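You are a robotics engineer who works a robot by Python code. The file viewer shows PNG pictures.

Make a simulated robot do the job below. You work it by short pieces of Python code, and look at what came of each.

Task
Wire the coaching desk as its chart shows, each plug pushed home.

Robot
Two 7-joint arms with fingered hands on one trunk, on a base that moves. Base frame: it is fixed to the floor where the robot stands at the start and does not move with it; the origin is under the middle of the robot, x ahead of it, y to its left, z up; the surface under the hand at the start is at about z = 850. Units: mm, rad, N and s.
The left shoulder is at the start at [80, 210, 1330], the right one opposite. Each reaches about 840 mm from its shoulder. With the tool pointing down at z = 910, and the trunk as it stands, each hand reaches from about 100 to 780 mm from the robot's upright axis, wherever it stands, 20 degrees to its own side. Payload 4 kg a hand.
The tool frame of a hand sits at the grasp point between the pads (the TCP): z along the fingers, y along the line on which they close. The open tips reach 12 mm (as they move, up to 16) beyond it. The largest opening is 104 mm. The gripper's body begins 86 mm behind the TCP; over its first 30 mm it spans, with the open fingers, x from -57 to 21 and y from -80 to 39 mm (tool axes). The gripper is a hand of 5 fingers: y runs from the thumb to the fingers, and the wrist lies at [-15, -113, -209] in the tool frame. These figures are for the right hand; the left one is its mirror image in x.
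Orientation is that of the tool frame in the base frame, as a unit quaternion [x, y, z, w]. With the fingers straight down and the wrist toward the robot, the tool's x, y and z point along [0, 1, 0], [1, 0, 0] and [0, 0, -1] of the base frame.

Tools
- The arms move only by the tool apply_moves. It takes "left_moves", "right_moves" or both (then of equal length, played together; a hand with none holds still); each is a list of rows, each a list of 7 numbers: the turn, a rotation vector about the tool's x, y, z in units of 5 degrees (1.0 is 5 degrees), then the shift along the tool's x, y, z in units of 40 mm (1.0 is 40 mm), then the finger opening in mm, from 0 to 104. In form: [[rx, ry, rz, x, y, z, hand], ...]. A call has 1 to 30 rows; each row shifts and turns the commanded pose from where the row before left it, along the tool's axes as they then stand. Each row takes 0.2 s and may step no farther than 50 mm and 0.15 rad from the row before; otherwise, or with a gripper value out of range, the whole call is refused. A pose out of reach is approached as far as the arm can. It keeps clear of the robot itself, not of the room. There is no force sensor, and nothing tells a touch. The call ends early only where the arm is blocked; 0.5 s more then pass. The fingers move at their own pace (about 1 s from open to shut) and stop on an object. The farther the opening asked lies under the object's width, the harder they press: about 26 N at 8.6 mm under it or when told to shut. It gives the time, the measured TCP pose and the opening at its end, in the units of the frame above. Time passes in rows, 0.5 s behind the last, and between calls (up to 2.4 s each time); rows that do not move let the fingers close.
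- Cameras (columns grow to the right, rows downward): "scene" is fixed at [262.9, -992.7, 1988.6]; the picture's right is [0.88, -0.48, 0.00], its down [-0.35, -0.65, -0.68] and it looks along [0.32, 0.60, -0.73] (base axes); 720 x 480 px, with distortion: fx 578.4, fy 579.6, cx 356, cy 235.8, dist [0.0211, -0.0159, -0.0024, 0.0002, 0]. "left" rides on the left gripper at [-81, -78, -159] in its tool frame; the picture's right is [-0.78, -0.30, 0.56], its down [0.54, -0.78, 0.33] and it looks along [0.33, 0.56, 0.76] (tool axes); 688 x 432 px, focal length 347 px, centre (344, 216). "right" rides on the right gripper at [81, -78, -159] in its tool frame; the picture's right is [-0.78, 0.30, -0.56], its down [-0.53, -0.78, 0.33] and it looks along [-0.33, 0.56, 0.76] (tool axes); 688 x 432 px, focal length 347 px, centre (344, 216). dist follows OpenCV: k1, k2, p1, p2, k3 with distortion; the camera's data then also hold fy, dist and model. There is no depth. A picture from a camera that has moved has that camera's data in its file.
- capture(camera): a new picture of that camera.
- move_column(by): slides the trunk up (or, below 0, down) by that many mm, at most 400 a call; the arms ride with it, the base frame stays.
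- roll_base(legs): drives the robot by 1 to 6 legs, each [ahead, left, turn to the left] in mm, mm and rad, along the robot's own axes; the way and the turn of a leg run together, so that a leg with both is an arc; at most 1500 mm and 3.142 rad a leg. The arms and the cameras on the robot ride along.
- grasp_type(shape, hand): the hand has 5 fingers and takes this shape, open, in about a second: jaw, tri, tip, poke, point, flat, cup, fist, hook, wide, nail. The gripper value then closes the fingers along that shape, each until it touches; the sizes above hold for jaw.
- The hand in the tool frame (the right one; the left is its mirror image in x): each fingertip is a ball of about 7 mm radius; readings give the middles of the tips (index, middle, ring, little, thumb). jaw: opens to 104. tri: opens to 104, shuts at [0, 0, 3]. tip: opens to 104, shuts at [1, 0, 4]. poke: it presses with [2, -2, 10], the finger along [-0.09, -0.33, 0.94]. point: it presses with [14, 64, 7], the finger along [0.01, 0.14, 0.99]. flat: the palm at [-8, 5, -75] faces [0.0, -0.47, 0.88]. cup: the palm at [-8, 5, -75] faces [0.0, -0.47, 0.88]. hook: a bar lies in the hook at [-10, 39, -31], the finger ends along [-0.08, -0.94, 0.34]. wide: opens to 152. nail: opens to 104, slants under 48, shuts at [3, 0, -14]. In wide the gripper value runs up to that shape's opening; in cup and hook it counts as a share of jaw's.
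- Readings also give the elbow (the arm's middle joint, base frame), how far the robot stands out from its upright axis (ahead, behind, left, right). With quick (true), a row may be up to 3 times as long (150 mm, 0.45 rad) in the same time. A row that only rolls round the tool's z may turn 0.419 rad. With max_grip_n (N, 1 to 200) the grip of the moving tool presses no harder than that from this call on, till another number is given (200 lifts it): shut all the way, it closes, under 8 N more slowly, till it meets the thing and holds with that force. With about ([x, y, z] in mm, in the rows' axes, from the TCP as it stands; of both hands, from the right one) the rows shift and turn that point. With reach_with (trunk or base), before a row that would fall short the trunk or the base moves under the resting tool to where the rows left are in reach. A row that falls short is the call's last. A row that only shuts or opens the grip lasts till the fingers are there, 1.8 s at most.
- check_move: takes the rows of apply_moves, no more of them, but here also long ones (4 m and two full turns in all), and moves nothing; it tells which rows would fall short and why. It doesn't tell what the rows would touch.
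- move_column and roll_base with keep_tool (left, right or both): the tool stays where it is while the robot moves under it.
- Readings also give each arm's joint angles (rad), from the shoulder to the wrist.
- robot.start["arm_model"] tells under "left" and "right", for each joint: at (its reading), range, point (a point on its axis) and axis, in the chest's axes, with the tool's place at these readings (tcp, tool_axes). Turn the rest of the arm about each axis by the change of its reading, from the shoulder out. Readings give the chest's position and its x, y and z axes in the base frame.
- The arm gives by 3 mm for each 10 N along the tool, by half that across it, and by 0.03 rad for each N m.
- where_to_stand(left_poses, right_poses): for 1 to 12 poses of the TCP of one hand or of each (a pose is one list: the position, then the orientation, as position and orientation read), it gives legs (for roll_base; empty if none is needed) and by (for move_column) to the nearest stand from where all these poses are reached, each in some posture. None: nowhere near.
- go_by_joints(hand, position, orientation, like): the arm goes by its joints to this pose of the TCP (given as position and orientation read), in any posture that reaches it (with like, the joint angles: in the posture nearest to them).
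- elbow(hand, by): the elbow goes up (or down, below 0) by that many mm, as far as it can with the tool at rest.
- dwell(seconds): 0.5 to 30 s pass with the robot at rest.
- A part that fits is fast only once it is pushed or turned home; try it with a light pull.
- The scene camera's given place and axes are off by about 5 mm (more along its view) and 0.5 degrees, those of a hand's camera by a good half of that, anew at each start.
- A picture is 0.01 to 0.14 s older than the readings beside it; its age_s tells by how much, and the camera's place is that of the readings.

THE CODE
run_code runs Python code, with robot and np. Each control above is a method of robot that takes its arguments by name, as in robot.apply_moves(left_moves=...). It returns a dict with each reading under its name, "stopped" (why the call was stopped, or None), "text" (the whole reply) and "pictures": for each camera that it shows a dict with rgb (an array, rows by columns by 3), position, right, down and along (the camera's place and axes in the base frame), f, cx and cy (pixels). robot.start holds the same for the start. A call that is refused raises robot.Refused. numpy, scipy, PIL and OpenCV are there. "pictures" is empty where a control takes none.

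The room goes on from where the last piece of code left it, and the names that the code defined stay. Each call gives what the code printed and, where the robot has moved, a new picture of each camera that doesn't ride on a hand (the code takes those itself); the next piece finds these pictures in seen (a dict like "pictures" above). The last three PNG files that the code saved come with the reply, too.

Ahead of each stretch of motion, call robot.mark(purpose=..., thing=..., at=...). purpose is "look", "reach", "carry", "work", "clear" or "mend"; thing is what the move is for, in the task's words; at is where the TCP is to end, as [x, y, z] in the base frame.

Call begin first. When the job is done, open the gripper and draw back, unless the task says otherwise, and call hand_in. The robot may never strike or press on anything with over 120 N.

Request:
begin()

```text
The code runs in /workdir/runs/start0.
time_s: 0.0
left_position: [442.4, 182.5, 1115.9]
left_orientation: [0.707, 0.707, 0.0, 0.0]
left_opening: 103.6
left_shape: jaw
left_fingertips: [[-5.8, 57.9, 3.2], [11.1, 58.9, 3.8], [28.3, 60.4, 0.6], [42.8, 56.4, -19.5], [0.5, -59.3, 2.6]]
left_joint angles: [-0.063, 0.471, 0.016, 2.166, -0.038, -1.991, 0.019]
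left_elbow: [199.9, 200.3, 1052.6]
right_position: [518.4, -292.5, 1148.6]
right_orientation: [0.707, 0.707, -0.001, -0.001]
right_opening: 103.5
right_shape: jaw
right_fingertips: [[5.6, 58.3, 3.2], [-10.8, 59.4, 4.5], [-28.2, 58.7, -0.2], [-42.7, 57.4, -19.1], [0.1, -59.3, 1.7]]
right_joint angles: [0.67, 0.819, -0.487, 1.812, 0.489, -1.84, 0.105]
right_elbow: [233.7, -349.6, 1111.2]
trunk travel left (down, up): [-705.0, 135.0]
robot x, y, heading: [-0.6, -1.3, 0.0]
stands out: [596.0, 270.0, 278.0, 409.0]
chest position: [3.6, -0.6, 1329.3]
chest axes: [[1.0, 0.0, -0.0024], [0.0, 1.0, 0.0005], [0.0024, -0.0005, 1.0]]
at 0 s; pictures: scene
```

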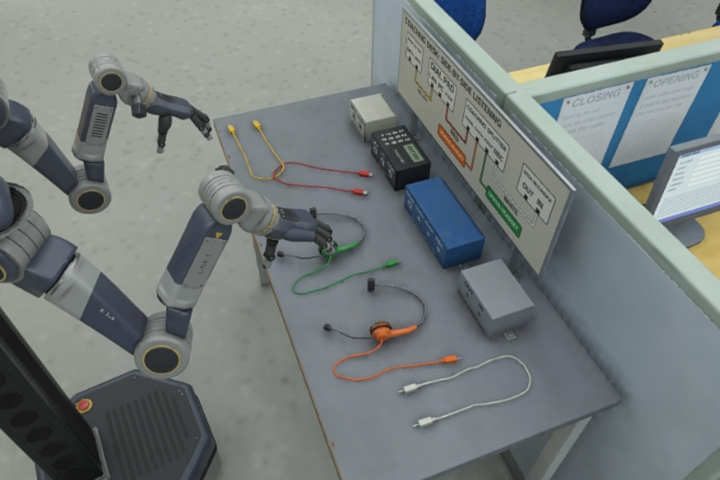

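```python
from PIL import Image
import numpy as np, cv2
print(robot.start.keys())
for k,v in robot.start.items():
    if k not in('pictures','text'): print(k,v)
P={}
for c in ['scene','left','right']:
    r=robot.capture(camera=c)
    p=r['pictures'][c]
    P[c]=p
    print(c,{k:v for k,v in p.items() if k!='rgb'})
    im=Image.fromarray(p['rgb']); im.resize((im.width*2,im.height*2),Image.LANCZOS).save(f'{c}0.png')
```

```text
dict_keys(['stopped', 'text', 'time_s', 'left_position', 'left_orientation', 'left_opening', 'left_shape', 'left_fingertips', 'left_joint angles', 'left_elbow', 'right_position', 'right_orientation', 'right_opening', 'right_shape', 'right_fingertips', 'right_joint angles', 'right_elbow', 'trunk travel left (down, up)', 'robot x, y, heading', 'stands out', 'chest position', 'chest axes', 'pictures', 'arm_model'])
stopped None
time_s 0.0
left_position [442.4, 182.5, 1115.9]
left_orientation [0.707, 0.707, 0.0, 0.0]
left_opening 103.6
left_shape jaw
left_fingertips [[-5.8, 57.9, 3.2], [11.1, 58.9, 3.8], [28.3, 60.4, 0.6], [42.8, 56.4, -19.5], [0.5, -59.3, 2.6]]
left_joint angles [-0.063, 0.471, 0.016, 2.166, -0.038, -1.991, 0.019]
left_elbow [199.9, 200.3, 1052.6]
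right_position [518.4, -292.5, 1148.6]
right_orientation [0.707, 0.707, -0.001, -0.001]
right_opening 103.5
right_shape jaw
right_fingertips [[5.6, 58.3, 3.2], [-10.8, 59.4, 4.5], [-28.2, 58.7, -0.2], [-42.7, 57.4, -19.1], [0.1, -59.3, 1.7]]
right_joint angles [0.67, 0.819, -0.487, 1.812, 0.489, -1.84, 0.105]
right_elbow [233.7, -349.6, 1111.2]
trunk travel left (down, up) [-705.0, 135.0]
robot x, y, heading [-0.6, -1.3, 0.0]
stands out [596.0, 270.0, 278.0, 409.0]
chest position [3.6, -0.6, 1329.3]
chest axes [[1.0, 0.0, -0.0024], [0.0, 1.0, 0.0005], [0.0024, -0.0005, 1.0]]
arm_model {'left': {'at': [-0.06301, 0.47159, 0.01623, 2.1663, -0.03822, -1.99107, 0.01868], 'range': [[-1.8675, 1.8675], [-1.15192, 2.16421], [-2.56563, 2.56563], [0.03491, 2.56563], [-2.86234, 2.86234], [-2.00713, 2.00713], [-3.00197, 3.00197]], 'point': [[76.6, 210.7, 70.2], [76.8, 210.7, 0.2], [117.8, 208.1, -79.9], [195.7, 202.8, -275.9], [224.3, 202.1, -182.1], [322.2, 198.7, -3.2], [364.6, 198.7, -58.9]], 'axis': [[-0.0024, 0.0005, 1.0], [-0.0629, -0.998, 0.0004], [-0.4556, 0.029, 0.8897], [-0.0485, -0.9988, 0.0077], [-0.4803, 0.0165, -0.877], [-0.015, -0.9998, -0.0107], [-0.6048, 0.0006, 0.7964]], 'slides': [False, False, False, False, False, False, False], 'tcp': [436.5, 183.6, -212.0], 'tool_axes': [[0.0001, 1.0, -0.0007], [1.0, -0.0001, 0.0037], [0.0037, -0.0007, -1.0]]}, 'right': {'at': [0.67021, 0.81891, -0.48747, 1.81235, 0.48887, -1.83958, 0.10542], 'range': [[-1.8675, 1.8675], [-1.15192, 2.16421], [-2.56563, 2.56563], [0.03491, 2.56563], [-2.86234, 2.86234], [-2.00713, 2.00713], [-3.00197, 3.00197]], 'point': [[76.6, -209.3, 70.4], [76.8, -209.3, 0.4], [128.4, -250.2, -60.9], [233.7, -345.4, -217.0], [276.8, -326.8, -130.9], [399.8, -306.1, 30.6], [442.1, -306.1, -25.2]], 'axis': [[0.0024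, -0.0005, -1.0], [-0.6212, -0.7837, -0.0011], [0.574, -0.4541, -0.6814], [-0.2989, -0.8909, 0.3419], [0.6028, 0.1015, 0.7914], [0.0835, -0.9945, 0.0639], [0.6049, -0.0003, -0.7963]], 'slides': [False, False, False, False, False, False, False], 'tcp': [514.1, -291.2, -178.2], 'tool_axes': [[0.0002, 1.0, -0.0003], [1.0, -0.0002, 0.0039], [0.0039, -0.0003, -1.0]]}}
scene {'position': array([ 262.9, -992.7, 1988.6]), 'right': array([ 0.8794, -0.4762,  0.    ]), 'down': array([-0.3496, -0.6456, -0.679 ]), 'along': array([ 0.3233,  0.5971, -0.7342]), 'f': 578.4, 'cx': 356.0, 'cy': 235.8, 'fy': 579.6, 'dist': array([ 0.0211, -0.0159, -0.0024,  0.0002,  0.    ]), 'model': 'radial', 'age_s': 0.024}
left {'position': array([ 364.1,  101.6, 1275.4]), 'right': array([-0.2979, -0.7753, -0.5569]), 'down': array([-0.777 ,  0.5359, -0.3303]), 'along': array([ 0.5545,  0.3343, -0.7621]), 'f': 347.3, 'cx': 344.0, 'cy': 216.0, 'age_s': 0.022}
right {'position': array([ 442.2, -213.6, 1308.6]), 'right': array([ 0.297 , -0.7767,  0.5554]), 'down': array([-0.7777, -0.5343, -0.3313]), 'along': array([ 0.5541, -0.3335, -0.7627]), 'f': 347.3, 'cx': 344.0, 'cy': 216.0, 'age_s': 0.024}
at 0 s; pictures: scene0.png, left0.png, right0.png
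```

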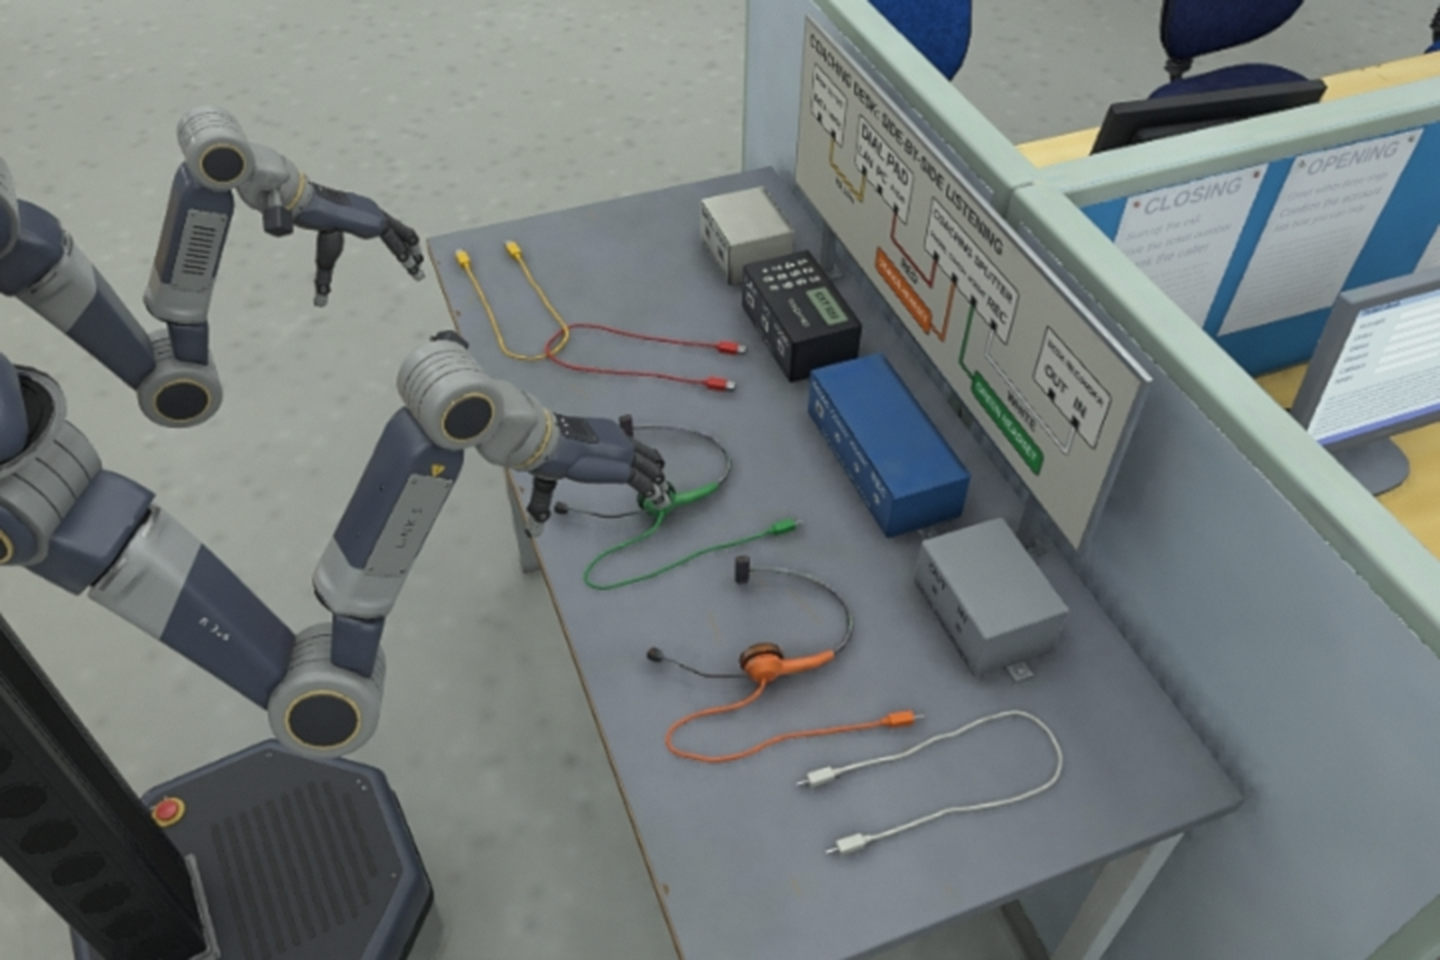

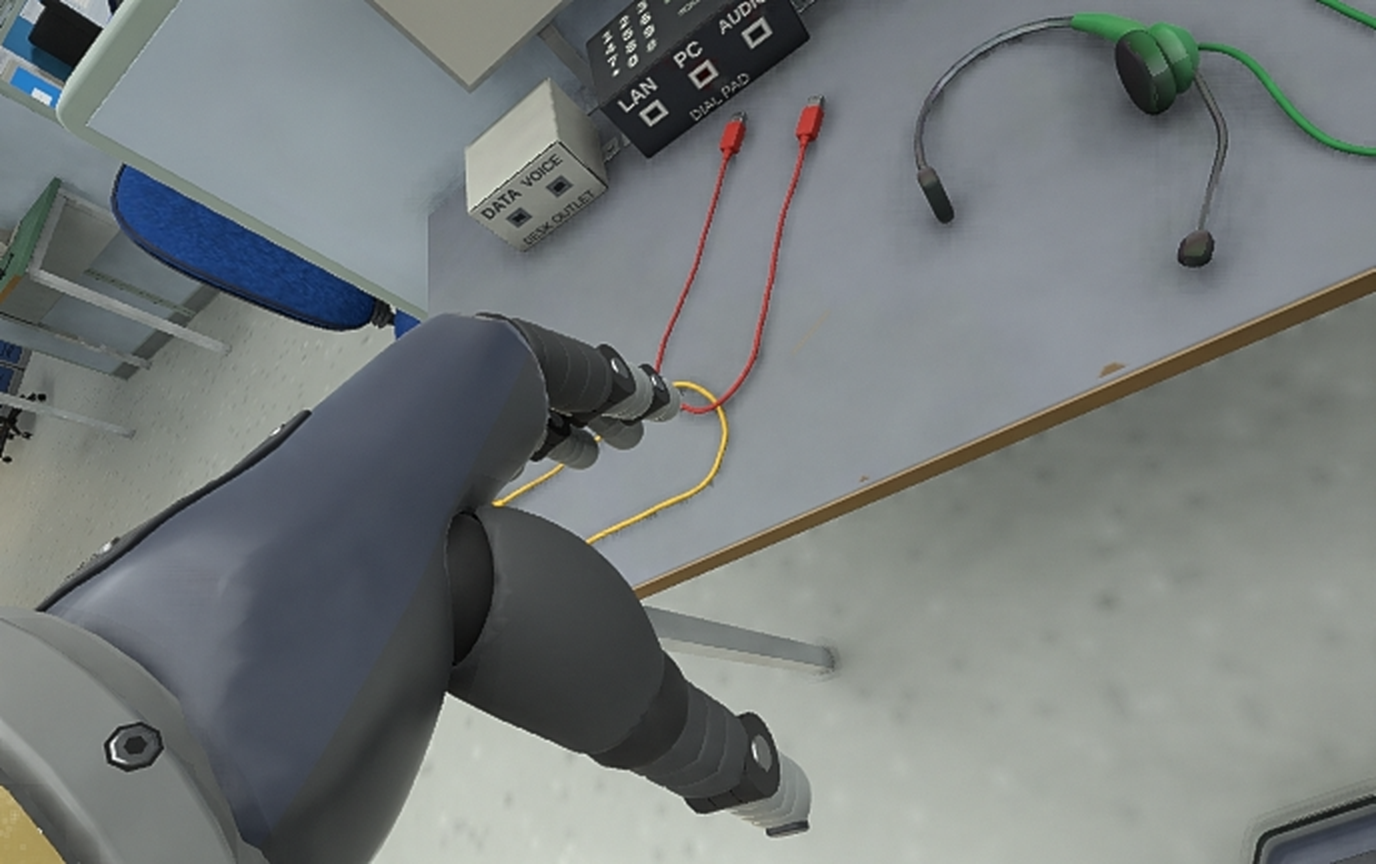

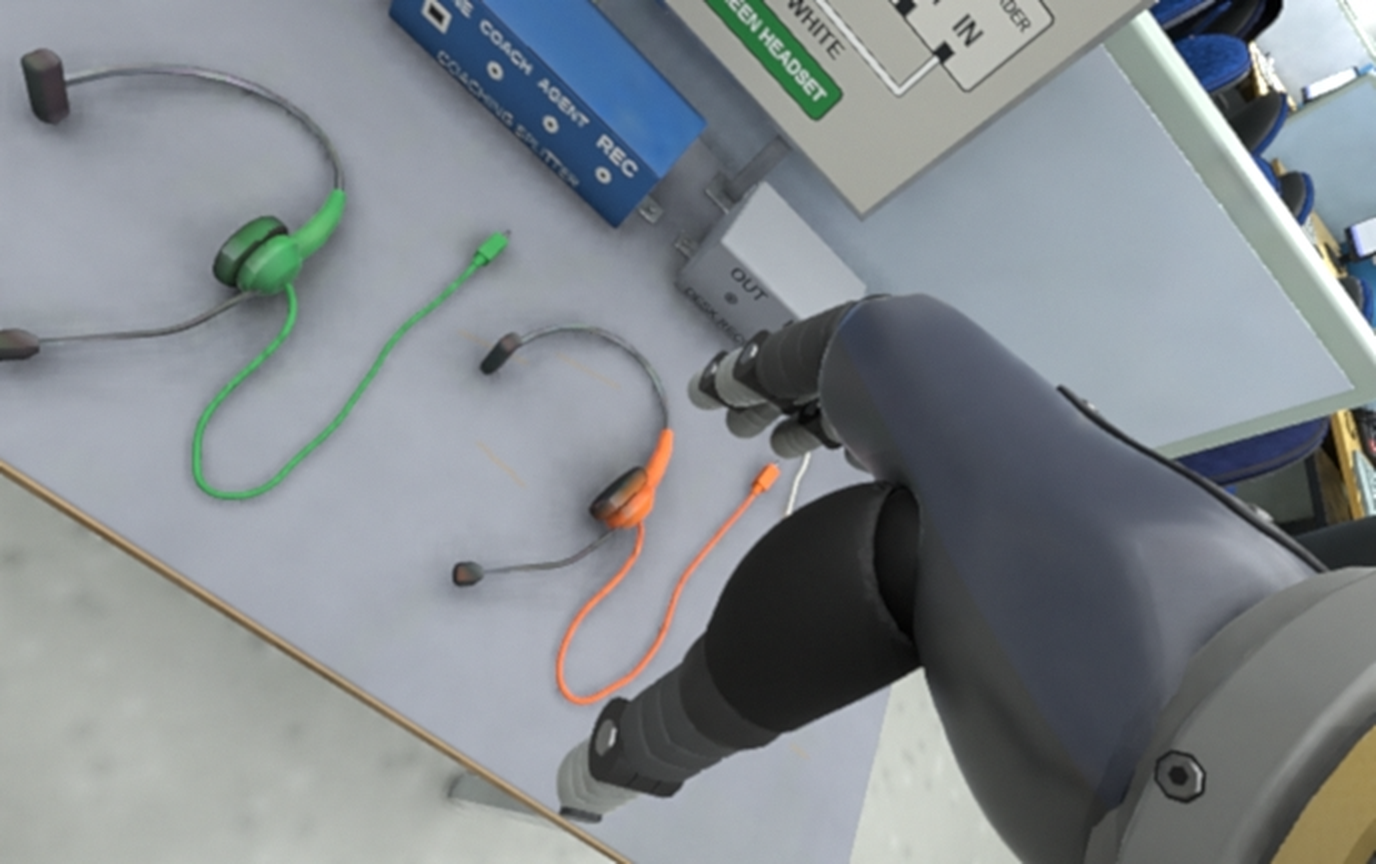

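```python
from scipy.spatial.transform import Rotation as Rot
def Kof(p): return np.array([[p['f'],0,p['cx']],[0,p.get('fy',p['f']),p['cy']],[0,0,1.]])
def Rof(p):
    R=np.array([p['right'],p['down'],p['along']],float)
    u,s,vt=np.linalg.svd(R); return u@vt
def proj(p,X):
    X=np.asarray(X,float); sh=X.shape[:-1]
    Xc=(X.reshape(-1,3)-p['position'])@Rof(p).T
    x=Xc[:,0]/Xc[:,2]; y=Xc[:,1]/Xc[:,2]
    d=p.get('dist')
    if d is not None:
        r2=x*x+y*y; rad=1+d[0]*r2+d[1]*r2**2+d[4]*r2**3
        x,y=x*rad+2*d[2]*x*y+d[3]*(r2+2*x*x), y*rad+d[2]*(r2+2*y*y)+2*d[3]*x*y
    K=Kof(p)
    uv=np.stack([K[0,0]*x+K[0,2],K[1,1]*y+K[1,2]],-1)
    uv[Xc[:,2]<=0]=-1e5
    return uv.reshape(sh+(2,))
def ray(p,uv):
    d=p.get('dist'); d=np.zeros(5) if d is None else np.array(d)
    n=cv2.undistortPoints(np.array([[uv]],float),Kof(p),d)[0,0]
    v=Rof(p).T@np.array([n[0],n[1],1.]); return v/np.linalg.norm(v)
def hit(p,uv,val,ax=2):
    v=ray(p,uv); o=np.array(p['position'],float); return o+v*(val-o[ax])/v[ax]
def tri(obs):
    A=np.zeros((3,3));b=np.zeros(3)
    for p,uv in obs:
        v=ray(p,uv);M=np.eye(3)-np.outer(v,v);A+=M;b+=M@p['position']
    X=np.linalg.solve(A,b)
    return X,[np.round(proj(p,X)-uv,1) for p,uv in obs]
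def rect(p,O,U,V,w,h,s):
    uu,vv=np.meshgrid(np.arange(int(w*s))/s,np.arange(int(h*s))/s)
    X=np.array(O)+uu[...,None]*np.array(U)+vv[...,None]*np.array(V)
    m=proj(p,X).astype(np.float32)
    return cv2.remap(p['rgb'],m[...,0],m[...,1],cv2.INTER_CUBIC)
def crop(p,u0,v0,u1,v1,s,name=None,grid=10,pts=None):
    im=cv2.resize(p['rgb'][v0:v1,u0:u1],None,fx=s,fy=s,interpolation=cv2.INTER_CUBIC).copy()
    if grid:
        for u in range((u0//grid+1)*grid,u1,grid):
            x=int((u-u0+.5)*s); cv2.line(im,(x,0),(x,8),(255,255,0),1); cv2.putText(im,str(u),(x-12,20),0,.38,(255,255,0),1)
        for v in range((v0//grid+1)*grid,v1,grid):
            y=int((v-v0+.5)*s); cv2.line(im,(0,y),(8,y),(255,255,0),1); cv2.putText(im,str(v),(10,y+4),0,.38,(255,255,0),1)
    if pts is not None:
        for q in pts:
            cv2.drawMarker(im,(int((q[0]-u0+.5)*s),int((q[1]-v0+.5)*s)),(255,0,255),cv2.MARKER_CROSS,9,1)
    if name: Image.fromarray(im).save(name)
    return im
S,L0,R0=P['scene'],P['left'],P['right']
print(tri([(S,(365,173.5)),(L0,(366,67))]))
print(tri([(S,(359,191.5)),(L0,(404.5,61))]))
print(tri([(S,(392,263)),(R0,(245,124))]))
print(tri([(S,(451,359)),(R0,(382.5,239))]))
print(tri([(S,(327,327)),(R0,(233,286.5))]))
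print('chart',tri([(S,(539,273)),(R0,(431,108))]),tri([(S,(397.5,91)),(L0,(235,45))]))
for uv in [(213,119),(387,83.5),(621,399),(340,479)]: print(hit(S,uv,850))
top=rect(S,(1100,700,850),(0,-1,0),(-1,0,0),1500,750,1.0); Image.fromarray(top).save('top.png')
```

```text
(array([904.54768207, 134.25703594, 862.79203557]), [array([ 0.4, -1.4]), array([2.1, 1.1])])
(array([853.40223412,  76.73830809, 860.25435635]), [array([ 0.5, -1.4]), array([2.3, 1.3])])
(array([ 798.96015179, -199.49161865,  862.1134529 ]), [array([ 0.8, -1.5]), array([-0.6,  2.8])])
(array([ 774.01044352, -498.77571711,  855.0302552 ]), [array([ 1. , -1.2]), array([-0.6,  1.8])])
(array([ 568.18636063, -298.54281902,  866.3912848 ]), [array([ 2.2, -1.5]), array([-2.4,  4.4])])
chart (array([1028.0768103 , -456.80345992,  958.83570367]), [array([-0.1,  0.3]), array([ 0.1, -0.3])]) (array([1129.3685398 ,  333.14105466,  957.28310289]), [array([-0.1, -1. ]), array([1.5, 0.4])])
[599.31668958 614.68004216 850.        ]
[1208.09118048  523.17683662  850.        ]
[1033.80210796 -748.84315329  850.        ]
[ 433.088908   -613.45970949  850.        ]
at 0 s; pictures: top.png
```

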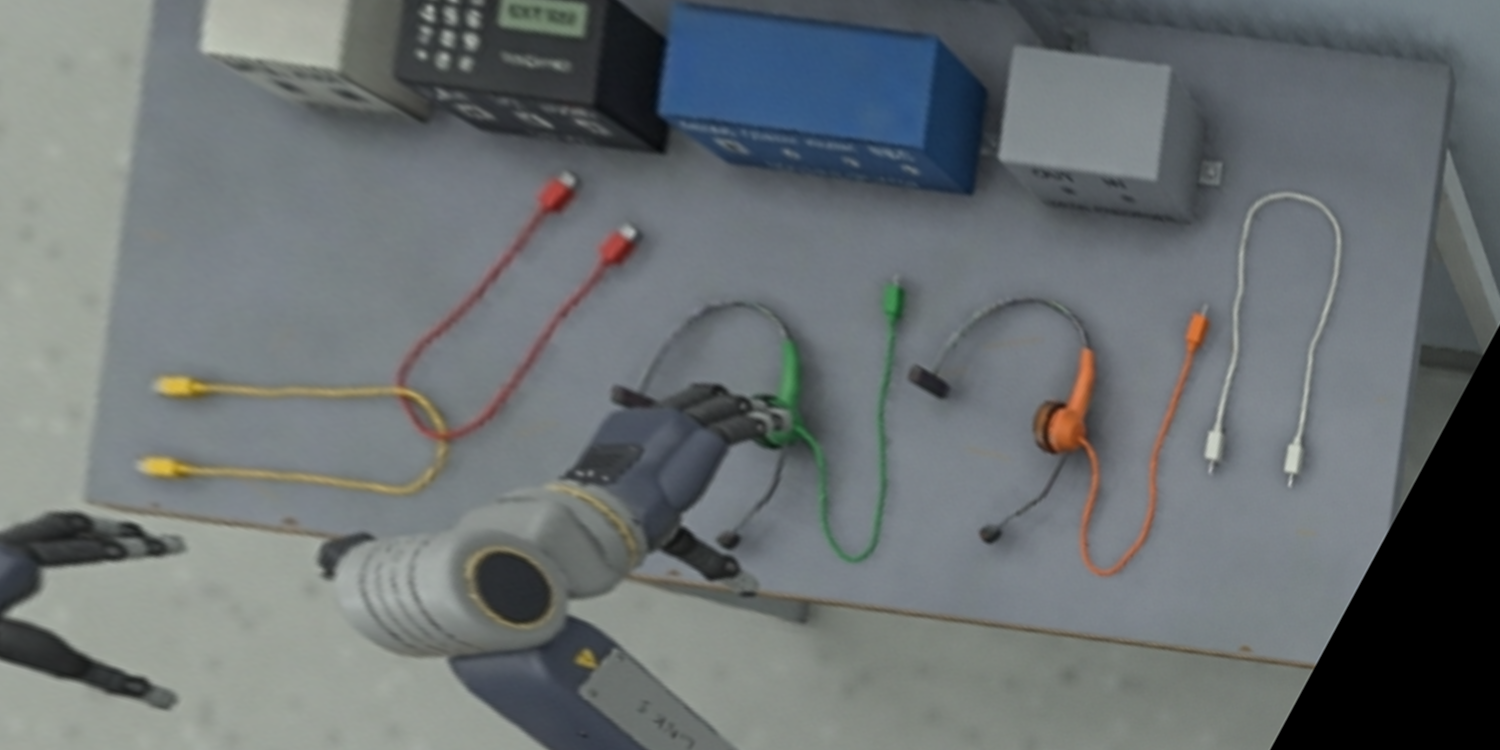

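```python
a=np.array([1129.4,333.1,957.]);b=np.array([1028.1,-456.8,958.8])
U=(b-a)/np.linalg.norm(b-a);U[2]=0
print(U,np.degrees(np.arctan2(U[0],-U[1])))
# average several frames to cut grain
def avg(cam,n=6):
    ps=[robot.capture(camera=cam)['pictures'][cam] for i in range(n)]
    p=dict(ps[-1]); p['rgb']=np.mean([q['rgb'].astype(float) for q in ps],0).round().astype(np.uint8); return p
S=avg('scene');L0=avg('left');R0=avg('right')
Image.fromarray(rect(S,a+np.array([0,0,330])-20*U,U,(0,0,-1),850,360,1.8)).save('chart.png')
crop(L0,220,0,430,135,7,'l.png')
crop(R0,180,0,440,190,5,'r.png')
```

```text
[-0.127202   -0.99187426  0.        ] -7.307955292697859
at 0 s; pictures: chart.png, l.png, r.png
```

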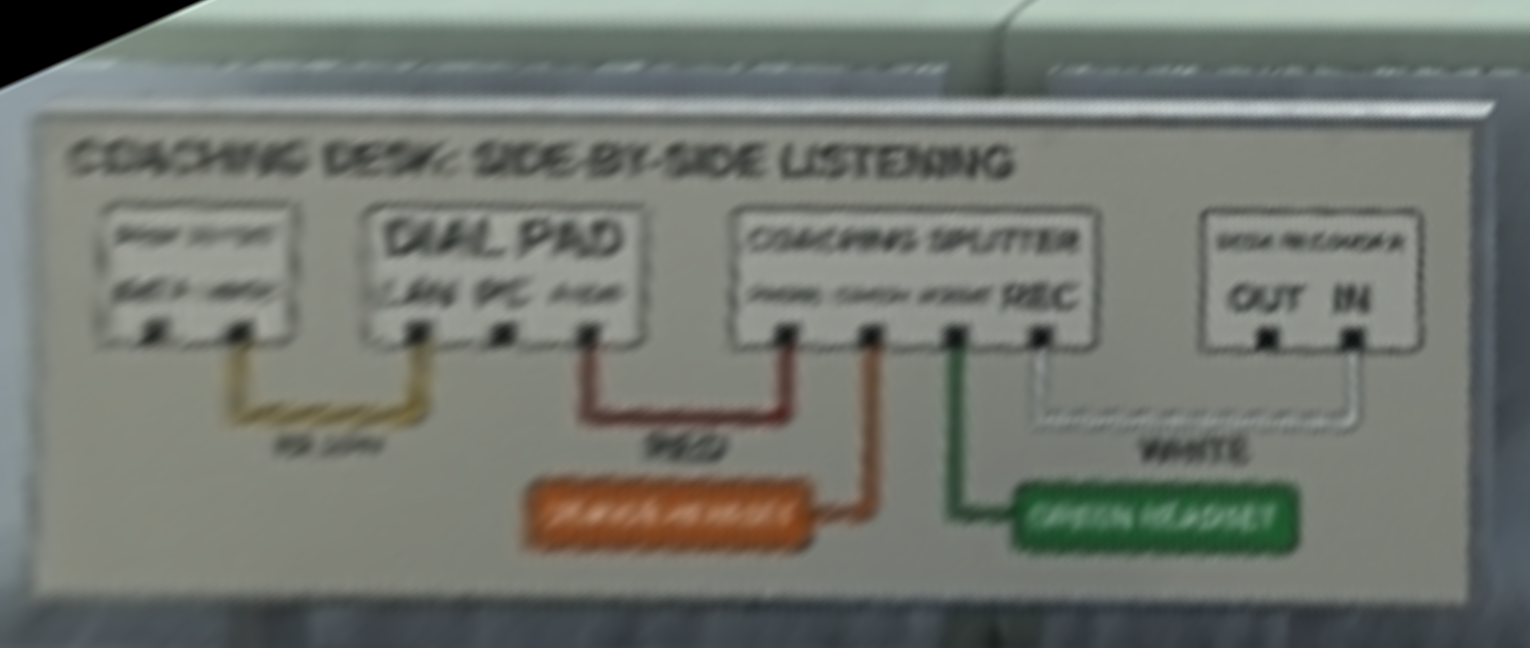

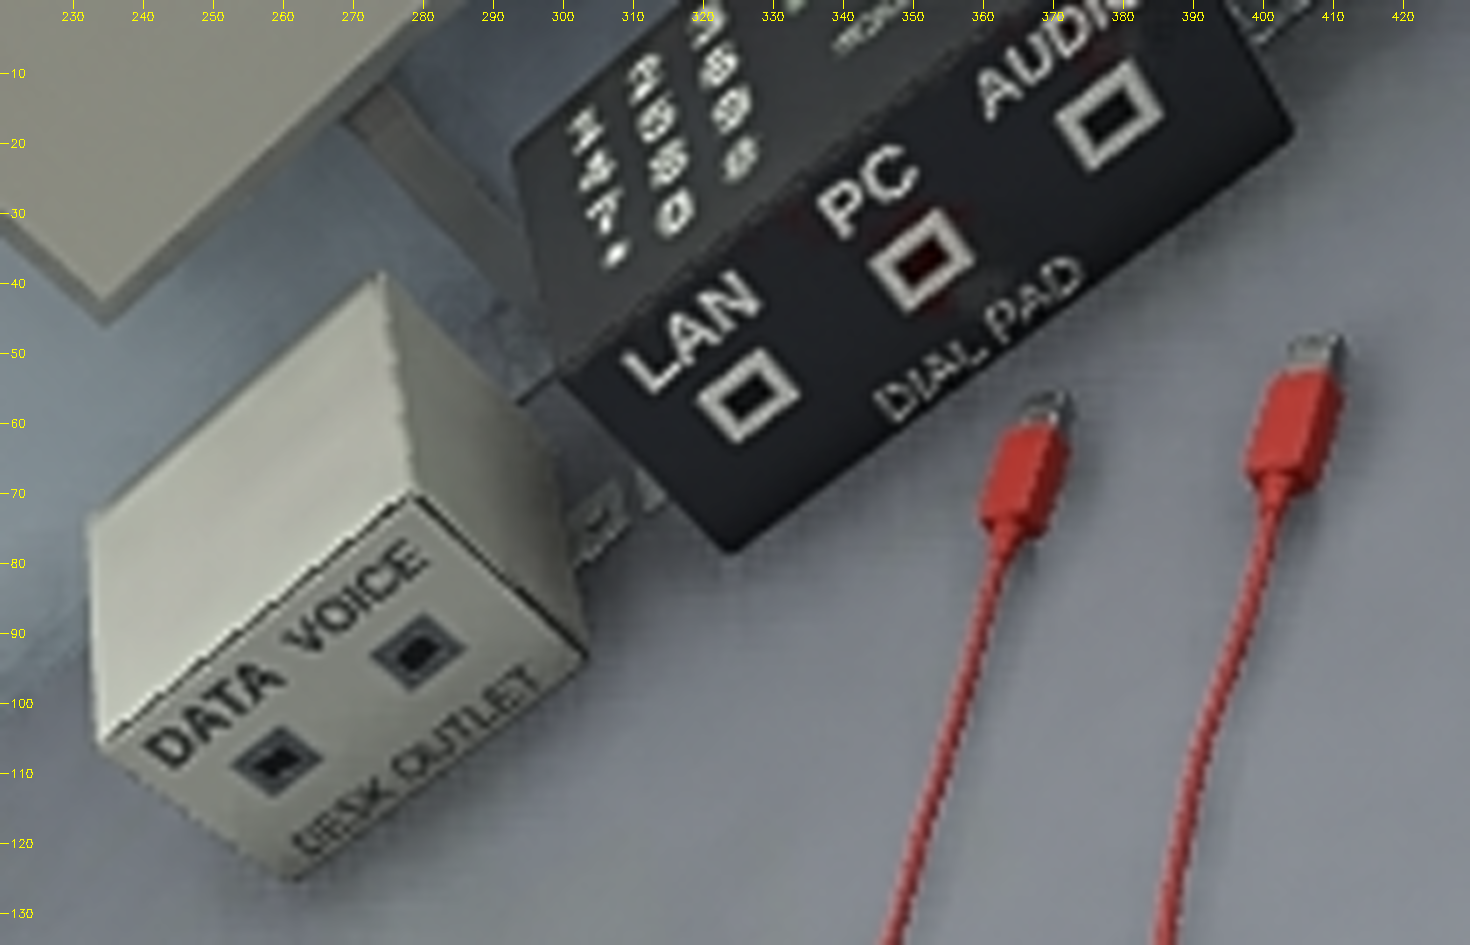

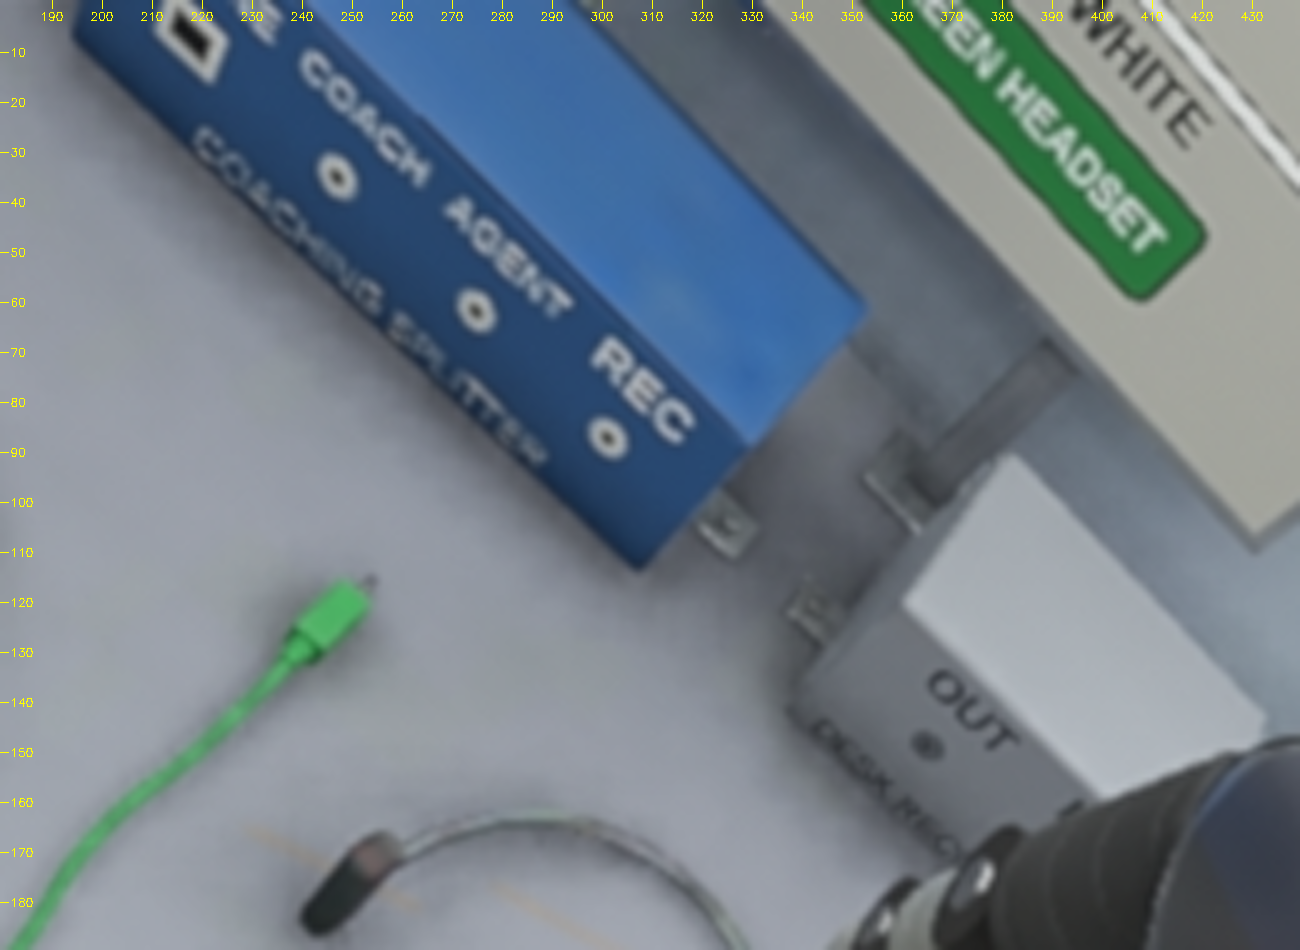

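```python
crop(S,340,85,450,200,9,'s1.png')
crop(S,395,170,545,345,6,'s2.png')
crop(S,215,110,385,205,8,'s3.png')
# box front bottom corners on the table plane
for nm,p,uvs in [('outlet',L0,[(261.3,125.2),(303.5,93.3)]),('dial',L0,[(324,78.8),(404.5,18.3)]),('split',R0,[(194,6.5),(307.5,114)]),('rec',R0,[(337.5,142)])]:
    X=[hit(p,uv,850) for uv in uvs]; print(nm,np.round(X,1), np.degrees(np.arctan2((X[-1]-X[0])[0],-(X[-1]-X[0])[1])),np.linalg.norm(X[-1]-X[0]))
def hitp(p,uv,O,n):
    v=ray(p,uv);o=np.array(p['position']);return o+v*((np.array(O)-o)@n)/(v@n)
def face(p,a,b):
    A,B=hit(p,a,850),hit(p,b,850);t=(B-A)/np.linalg.norm(B-A);return A,np.array([-t[1],t[0],0])
f=face(L0,(261.3,125.2),(303.5,93.3));print([hitp(L0,uv,*f).round(1) for uv in [(259,108.3),(279.3,92.7),(234,106),(278.5,70)]])
f=face(L0,(324,78.8),(404.5,18.3));print([hitp(L0,uv,*f).round(1) for uv in [(326.4,56),(351.3,36.8),(378,16),(299.3,52.8)]])
f=face(R0,(194,6.5),(307.5,114));print([hitp(R0,uv,*f).round(1) for uv in [(218,7.5),(247,35),(274.7,61.8),(301,87.2),(329.5,88.5)]])
```

```text
outlet [[1013.1  398.3  850. ]
 [ 997.2  274.1  850. ]] -7.3256032010695336 125.22144334439314
dial [[987.5 220.3 850. ]
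 [963.1  34.5 850. ]] -7.495904933843571 187.34872725751848
split [[ 953.5  -28.4  850. ]
 [ 918.2 -273.8  850. ]] -8.17150422159052 247.92906955133904
rec [[ 908.4 -347.5  850. ]] 180.0 0.0
[array([1009.2,  367.4,  886.7]), array([1001.7,  309.2,  886. ]), array([1013.2,  399.1,  926.5]), array([997.1, 274. , 925.4])]
[array([983.1, 186.2, 887.3]), array([975.4, 128.3, 886.8]), array([967.8,  70.5, 886.7]), array([987.5, 220.2, 927.1])]
[array([948.3, -64.5, 884.5]), array([ 940.1, -121.7,  885.3]), array([ 931.8, -179.4,  885.3]), array([ 923.5, -237. ,  885.3]), array([ 918.2, -274. ,  926.4])]
at 0 s; pictures: s1.png, s2.png, s3.png
```

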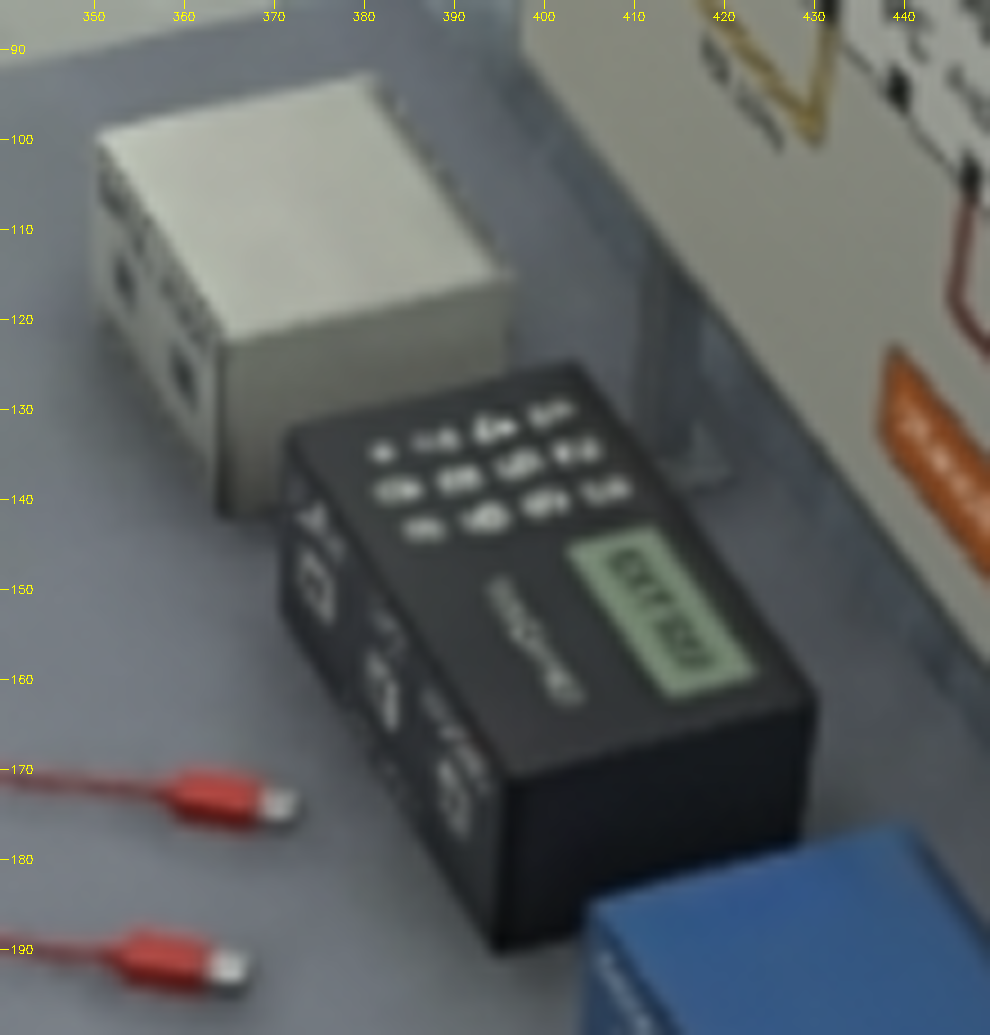

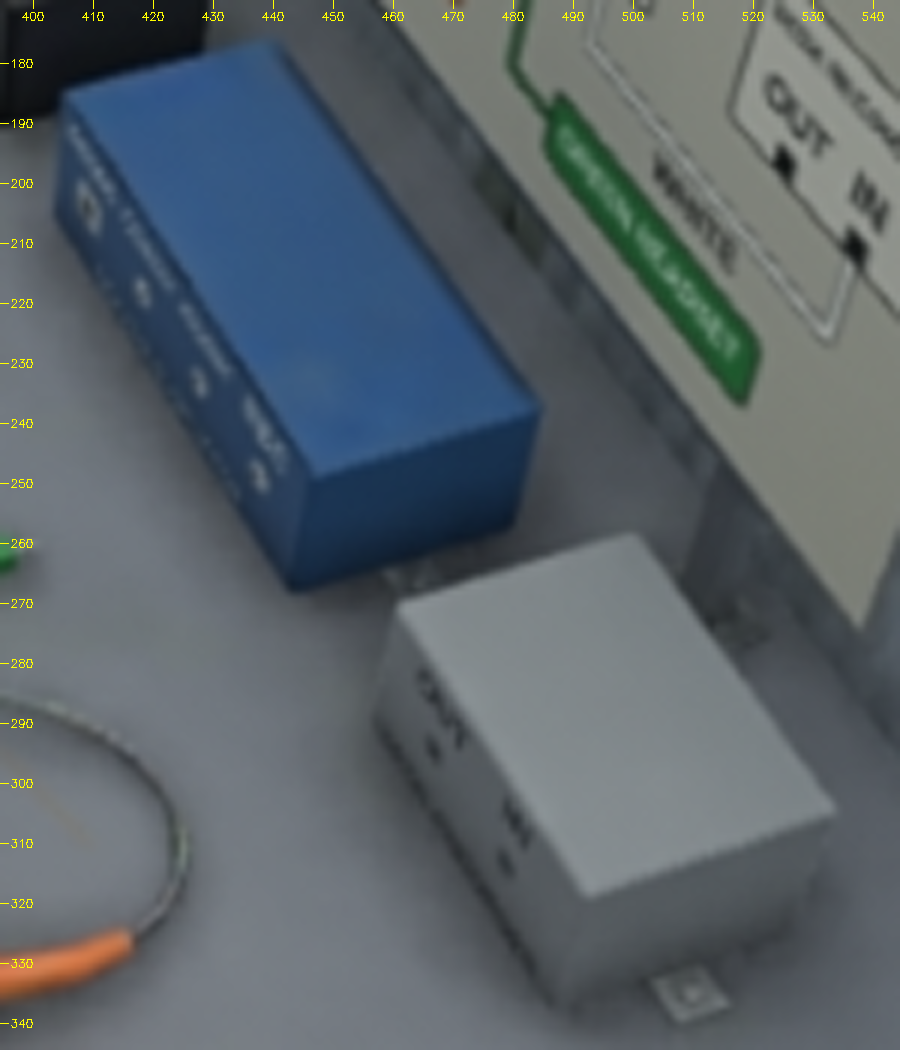

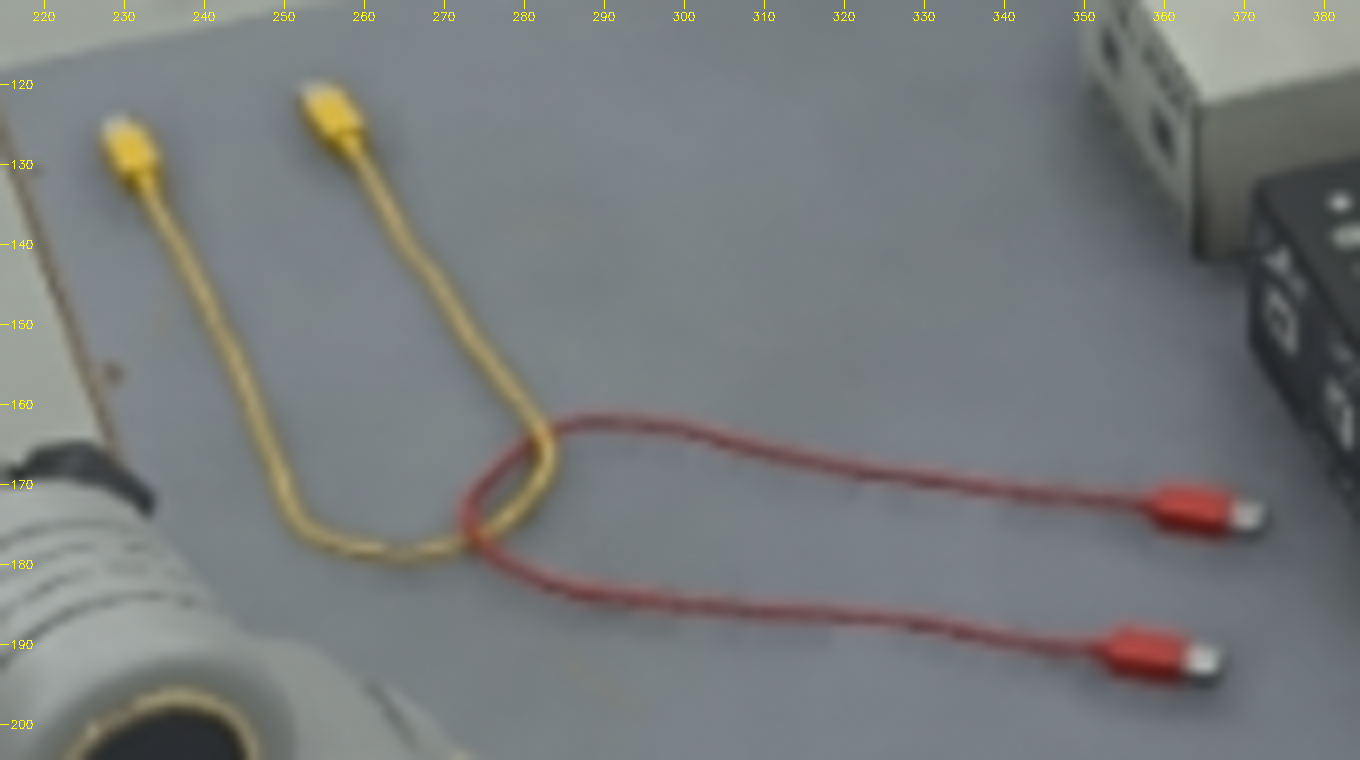

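```python
from scipy.optimize import least_squares
AM=robot.start['arm_model']
def fk(h,q):
    m=AM[h];R=np.eye(3);t=np.zeros(3);pts=[];axs=[]
    for i in range(7):
        a=np.array(m['axis'][i]);a=a/np.linalg.norm(a);p=np.array(m['point'][i])
        pts.append(R@p+t);axs.append(R@a)
        Ri=cv2.Rodrigues(a*(q[i]-m['at'][i]))[0]
        t=R@(p-Ri@p)+t;R=R@Ri
    return R@np.array(m['tcp'])+t,R@np.array(m['tool_axes']).T,np.array(pts),np.array(axs)
def Rz(a): return Rot.from_euler('z',a,degrees=True).as_matrix()
def toolR(h,yaw,phi):
    # plug direction 'yaw' (deg), fingers tilted forward by phi, index finger toward the plug's tip
    d=Rz(yaw)@np.array([1.,0,0]);up=np.array([0,0,1.]);f=np.radians(phi)
    z=np.sin(f)*d-np.cos(f)*up; xi=np.cos(f)*d+np.sin(f)*up
    x=xi if h=='right' else -xi
    return np.stack([x,np.cross(z,x),z],1)
def ik(h,p,R,base,q0,w=0.02):
    bx,by,bh,cz=base;Rb=Rz(bh);c=np.array([bx,by,cz])+Rb@np.array([4,0,0])
    pc=Rb.T@(np.array(p)-c);Rc=Rb.T@R
    rg=np.array(AM[h]['range']);q=np.clip(np.array(q0,float),rg[:,0]+.03,rg[:,1]-.03)
    mid=rg.mean(1);hw=(rg[:,1]-rg[:,0])/2
    for it in range(80):
        t,Rr,pts,axs=fk(h,q)
        e=np.r_[(pc-t)/300,cv2.Rodrigues(Rc@Rr.T)[0].ravel()]
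        J=np.vstack([np.cross(axs,t-pts).T/300,axs.T])
        Jp=J.T@np.linalg.inv(J@J.T+1e-3*np.eye(6))
        g=-((q-mid)/hw)**5*w*(it<60)*10
        dq=Jp@e+(np.eye(7)-Jp@J)@g
        dq*=min(1,.3/max(1e-9,abs(dq).max()))
        q=np.clip(q+dq,rg[:,0]+.02,rg[:,1]-.02)
    t,Rr,pts,axs=fk(h,q)
    err=np.linalg.norm(pc-t)+300*np.linalg.norm(cv2.Rodrigues(Rc@Rr.T)[0])
    return q,err,np.min(np.minimum(q-rg[:,0],rg[:,1]-q)),pts@Rb.T+c
def path(h,poses,base,q0,phi,show=True):
    q=np.array(q0)
    for k,(nm,p,yaw) in enumerate(poses):
        if k:
            _,p0,y0=poses[k-1];n=int(abs(yaw-y0)/30)+1
            for s in np.arange(1,n)/n: q,*_=ik(h,np.array(p0)*(1-s)+np.array(p)*s+[0,0,80],toolR(h,y0*(1-s)+yaw*s,phi),base,q)
        q,err,mg,pts=ik(h,p,toolR(h,yaw,phi),base,q)
        print(f'{h} {nm:7s} err {err:5.1f} marg {mg:.2f}',q.round(2),'elb',pts[3].round(),'wr',pts[5].round())
Rposes=[('green',(800,-194,858),-5),('agent',(915,-177,886),-7.5),('orange',(770,-497,858),-15),('coach',(925,-120,886),-7.5),('w1',(655,-513,858),175),('rec',(908,-235,886),-7.5),('w2',(640,-593,858),175),('in',(880,-440,886),-7.5)]
for base in [(260,-200,-7,1280),(260,-300,-7,1330),(260,-100,-30,1330),(240,-330,0,1400)]:
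    print(base);path('right',Rposes,base,AM['right']['at'],30)
crop(L0,320,175,380,225,14,'x.png')
```

```text
(260, -200, -7, 1280)
right green   err   0.0 marg 0.39 [-0.93  0.87  0.23  0.51 -0.97 -1.57  2.61] elb [ 461. -258. 1072.] wr [ 693.  -71. 1032.]
right agent   err 329.6 marg 0.02 [-0.71  1.44  0.22  0.05 -1.06 -1.36  2.88] elb [ 558. -251. 1222.] wr [ 812.  -91. 1218.]
right orange  err   0.0 marg 0.67 [-0.83  0.41  0.79  1.31 -1.05 -1.33  2.04] elb [ 388. -337. 1000.] wr [ 686. -357. 1032.]
right coach   err 520.0 marg 0.02 [-0.63  1.57  0.52  0.05 -1.39 -1.43  2.98] elb [ 572. -263. 1263.] wr [ 842. -134. 1295.]
right w1      err   0.0 marg 0.27 [ 0.69  1.04 -1.45  0.64  1.78 -1.73 -1.5 ] elb [ 477. -618. 1126.] wr [ 762. -636. 1032.]
right rec     err 128.2 marg 0.02 [-0.69  1.28  0.    0.05 -0.82 -1.36  2.71] elb [ 553. -267. 1175.] wr [ 803. -108. 1125.]
right w2      err   0.0 marg 0.17 [ 0.69  1.09 -1.4   0.38  1.71 -1.84 -1.74] elb [ 482. -623. 1138.] wr [ 747. -716. 1032.]
right in      err   0.0 marg 0.62 [-0.4   0.69  0.12  0.89 -0.86 -1.39  2.14] elb [ 483. -367. 1037.] wr [ 778. -312. 1060.]
(260, -300, -7, 1330)
right green   err 437.2 marg 0.02 [-1.12  1.37 -0.4   0.05 -0.31 -1.26  2.98] elb [ 479. -278. 1252.] wr [ 629.  -19. 1225.]
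right agent   err 674.5 marg 0.02 [-1.05  1.62 -0.37  0.05 -0.39 -1.16  2.95] elb [ 501. -281. 1327.] wr [ 668.  -36. 1376.]
right orange  err   0.0 marg 0.54 [-0.77  0.44  0.4   1.03 -0.98 -1.47  2.42] elb [ 399. -444. 1051.] wr [ 686. -357. 1032.]
right coach   err 704.8 marg 0.02 [-0.79  1.72  0.29  0.05 -1.2  -1.35  2.98] elb [ 547. -328. 1356.] wr [ 781. -157. 1435.]
right w1      err   0.0 marg 0.41 [ 0.54  0.86 -1.3   0.69  1.62 -1.6  -1.37] elb [ 481. -670. 1131.] wr [ 762. -636. 1032.]
right rec     err 473.7 marg 0.02 [-0.8   1.49  0.08  0.05 -0.93 -1.28  2.98] elb [ 546. -330. 1286.] wr [ 782. -144. 1298.]
right w2      err   0.0 marg 0.34 [ 0.66  0.92 -1.38  0.59  1.67 -1.67 -1.54] elb [ 470. -698. 1147.] wr [ 747. -716. 1032.]
right in      err   0.0 marg 0.43 [-0.6   0.85  0.21  0.46 -1.   -1.33  2.47] elb [ 503. -417. 1118.] wr [ 778. -312. 1060.]
(260, -100, -30, 1330)
right green   err 206.9 marg 0.02 [-1.08  1.15 -0.51  0.05 -0.34 -1.12  2.76] elb [ 458. -190. 1193.] wr [ 691.  -24. 1100.]
right agent   err 301.9 marg 0.02 [-1.06  1.35 -0.45  0.05 -0.36 -1.17  2.65] elb [ 478. -183. 1246.] wr [ 727.  -18. 1212.]
right orange  err   0.0 marg 0.66 [-0.44  0.65 -0.02  0.7  -0.81 -1.13  2.23] elb [ 390. -336. 1079.] wr [ 686. -357. 1032.]
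right coach   err 656.5 marg 0.02 [-1.05  1.61 -0.06  0.05 -0.87 -1.06  2.95] elb [ 486. -171. 1321.] wr [ 741.  -20. 1368.]
right w1      err 553.1 marg 0.02 [-0.25  1.51 -0.53  0.05  0.95 -1.62 -2.18] elb [ 510. -413. 1296.] wr [ 803. -477. 1311.]
right rec     err 514.3 marg 0.02 [-0.94  1.47 -0.21  0.05 -0.72 -0.98  2.77] elb [ 498. -205. 1281.] wr [ 769.  -75. 1287.]
right w2      err 647.4 marg 0.02 [-0.15  1.62 -0.49  0.05  0.81 -1.61 -2.28] elb [ 501. -441. 1327.] wr [ 784. -534. 1373.]
right in      err 109.6 marg 0.02 [-0.55  1.16 -0.22  0.05 -0.72 -0.92  2.43] elb [ 493. -318. 1193.] wr [ 780. -302. 1107.]
(240, -330, 0, 1400)
right green   err 579.8 marg 0.02 [-1.09  1.37 -0.39  0.05 -0.34 -1.14  2.98] elb [ 461. -285. 1322.] wr [ 587.  -13. 1296.]
right agent   err 774.8 marg 0.02 [-0.98  1.59 -0.34  0.05 -0.47 -1.07  2.98] elb [ 493. -293. 1388.] wr [ 647.  -38. 1429.]
right orange  err   0.0 marg 0.35 [-0.68  0.51  0.48  0.7  -1.08 -1.32  2.65] elb [ 417. -450. 1130.] wr [ 686. -357. 1032.]
right coach   err 759.9 marg 0.02 [-0.64  1.68  0.35  0.05 -1.31 -1.36  2.98] elb [ 557. -354. 1415.] wr [ 799. -188. 1482.]
right w1      err   0.0 marg 0.32 [ 0.36  0.74 -0.68  0.36  1.15 -1.57 -1.59] elb [ 495. -618. 1169.] wr [ 762. -636. 1032.]
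right rec     err 639.8 marg 0.02 [-0.74  1.53  0.02  0.05 -0.97 -1.17  2.98] elb [ 542. -338. 1370.] wr [ 765. -138. 1395.]
right w2      err   0.0 marg 0.21 [ 0.51  0.81 -0.86  0.24  1.26 -1.62 -1.75] elb [ 496. -655. 1185.] wr [ 747. -716. 1032.]
right in      err  43.4 marg 0.02 [-0.47  0.99 -0.12  0.05 -0.76 -1.19  2.78] elb [ 536. -434. 1219.] wr [ 775. -310. 1086.]
at 0 s; pictures: x.png
```

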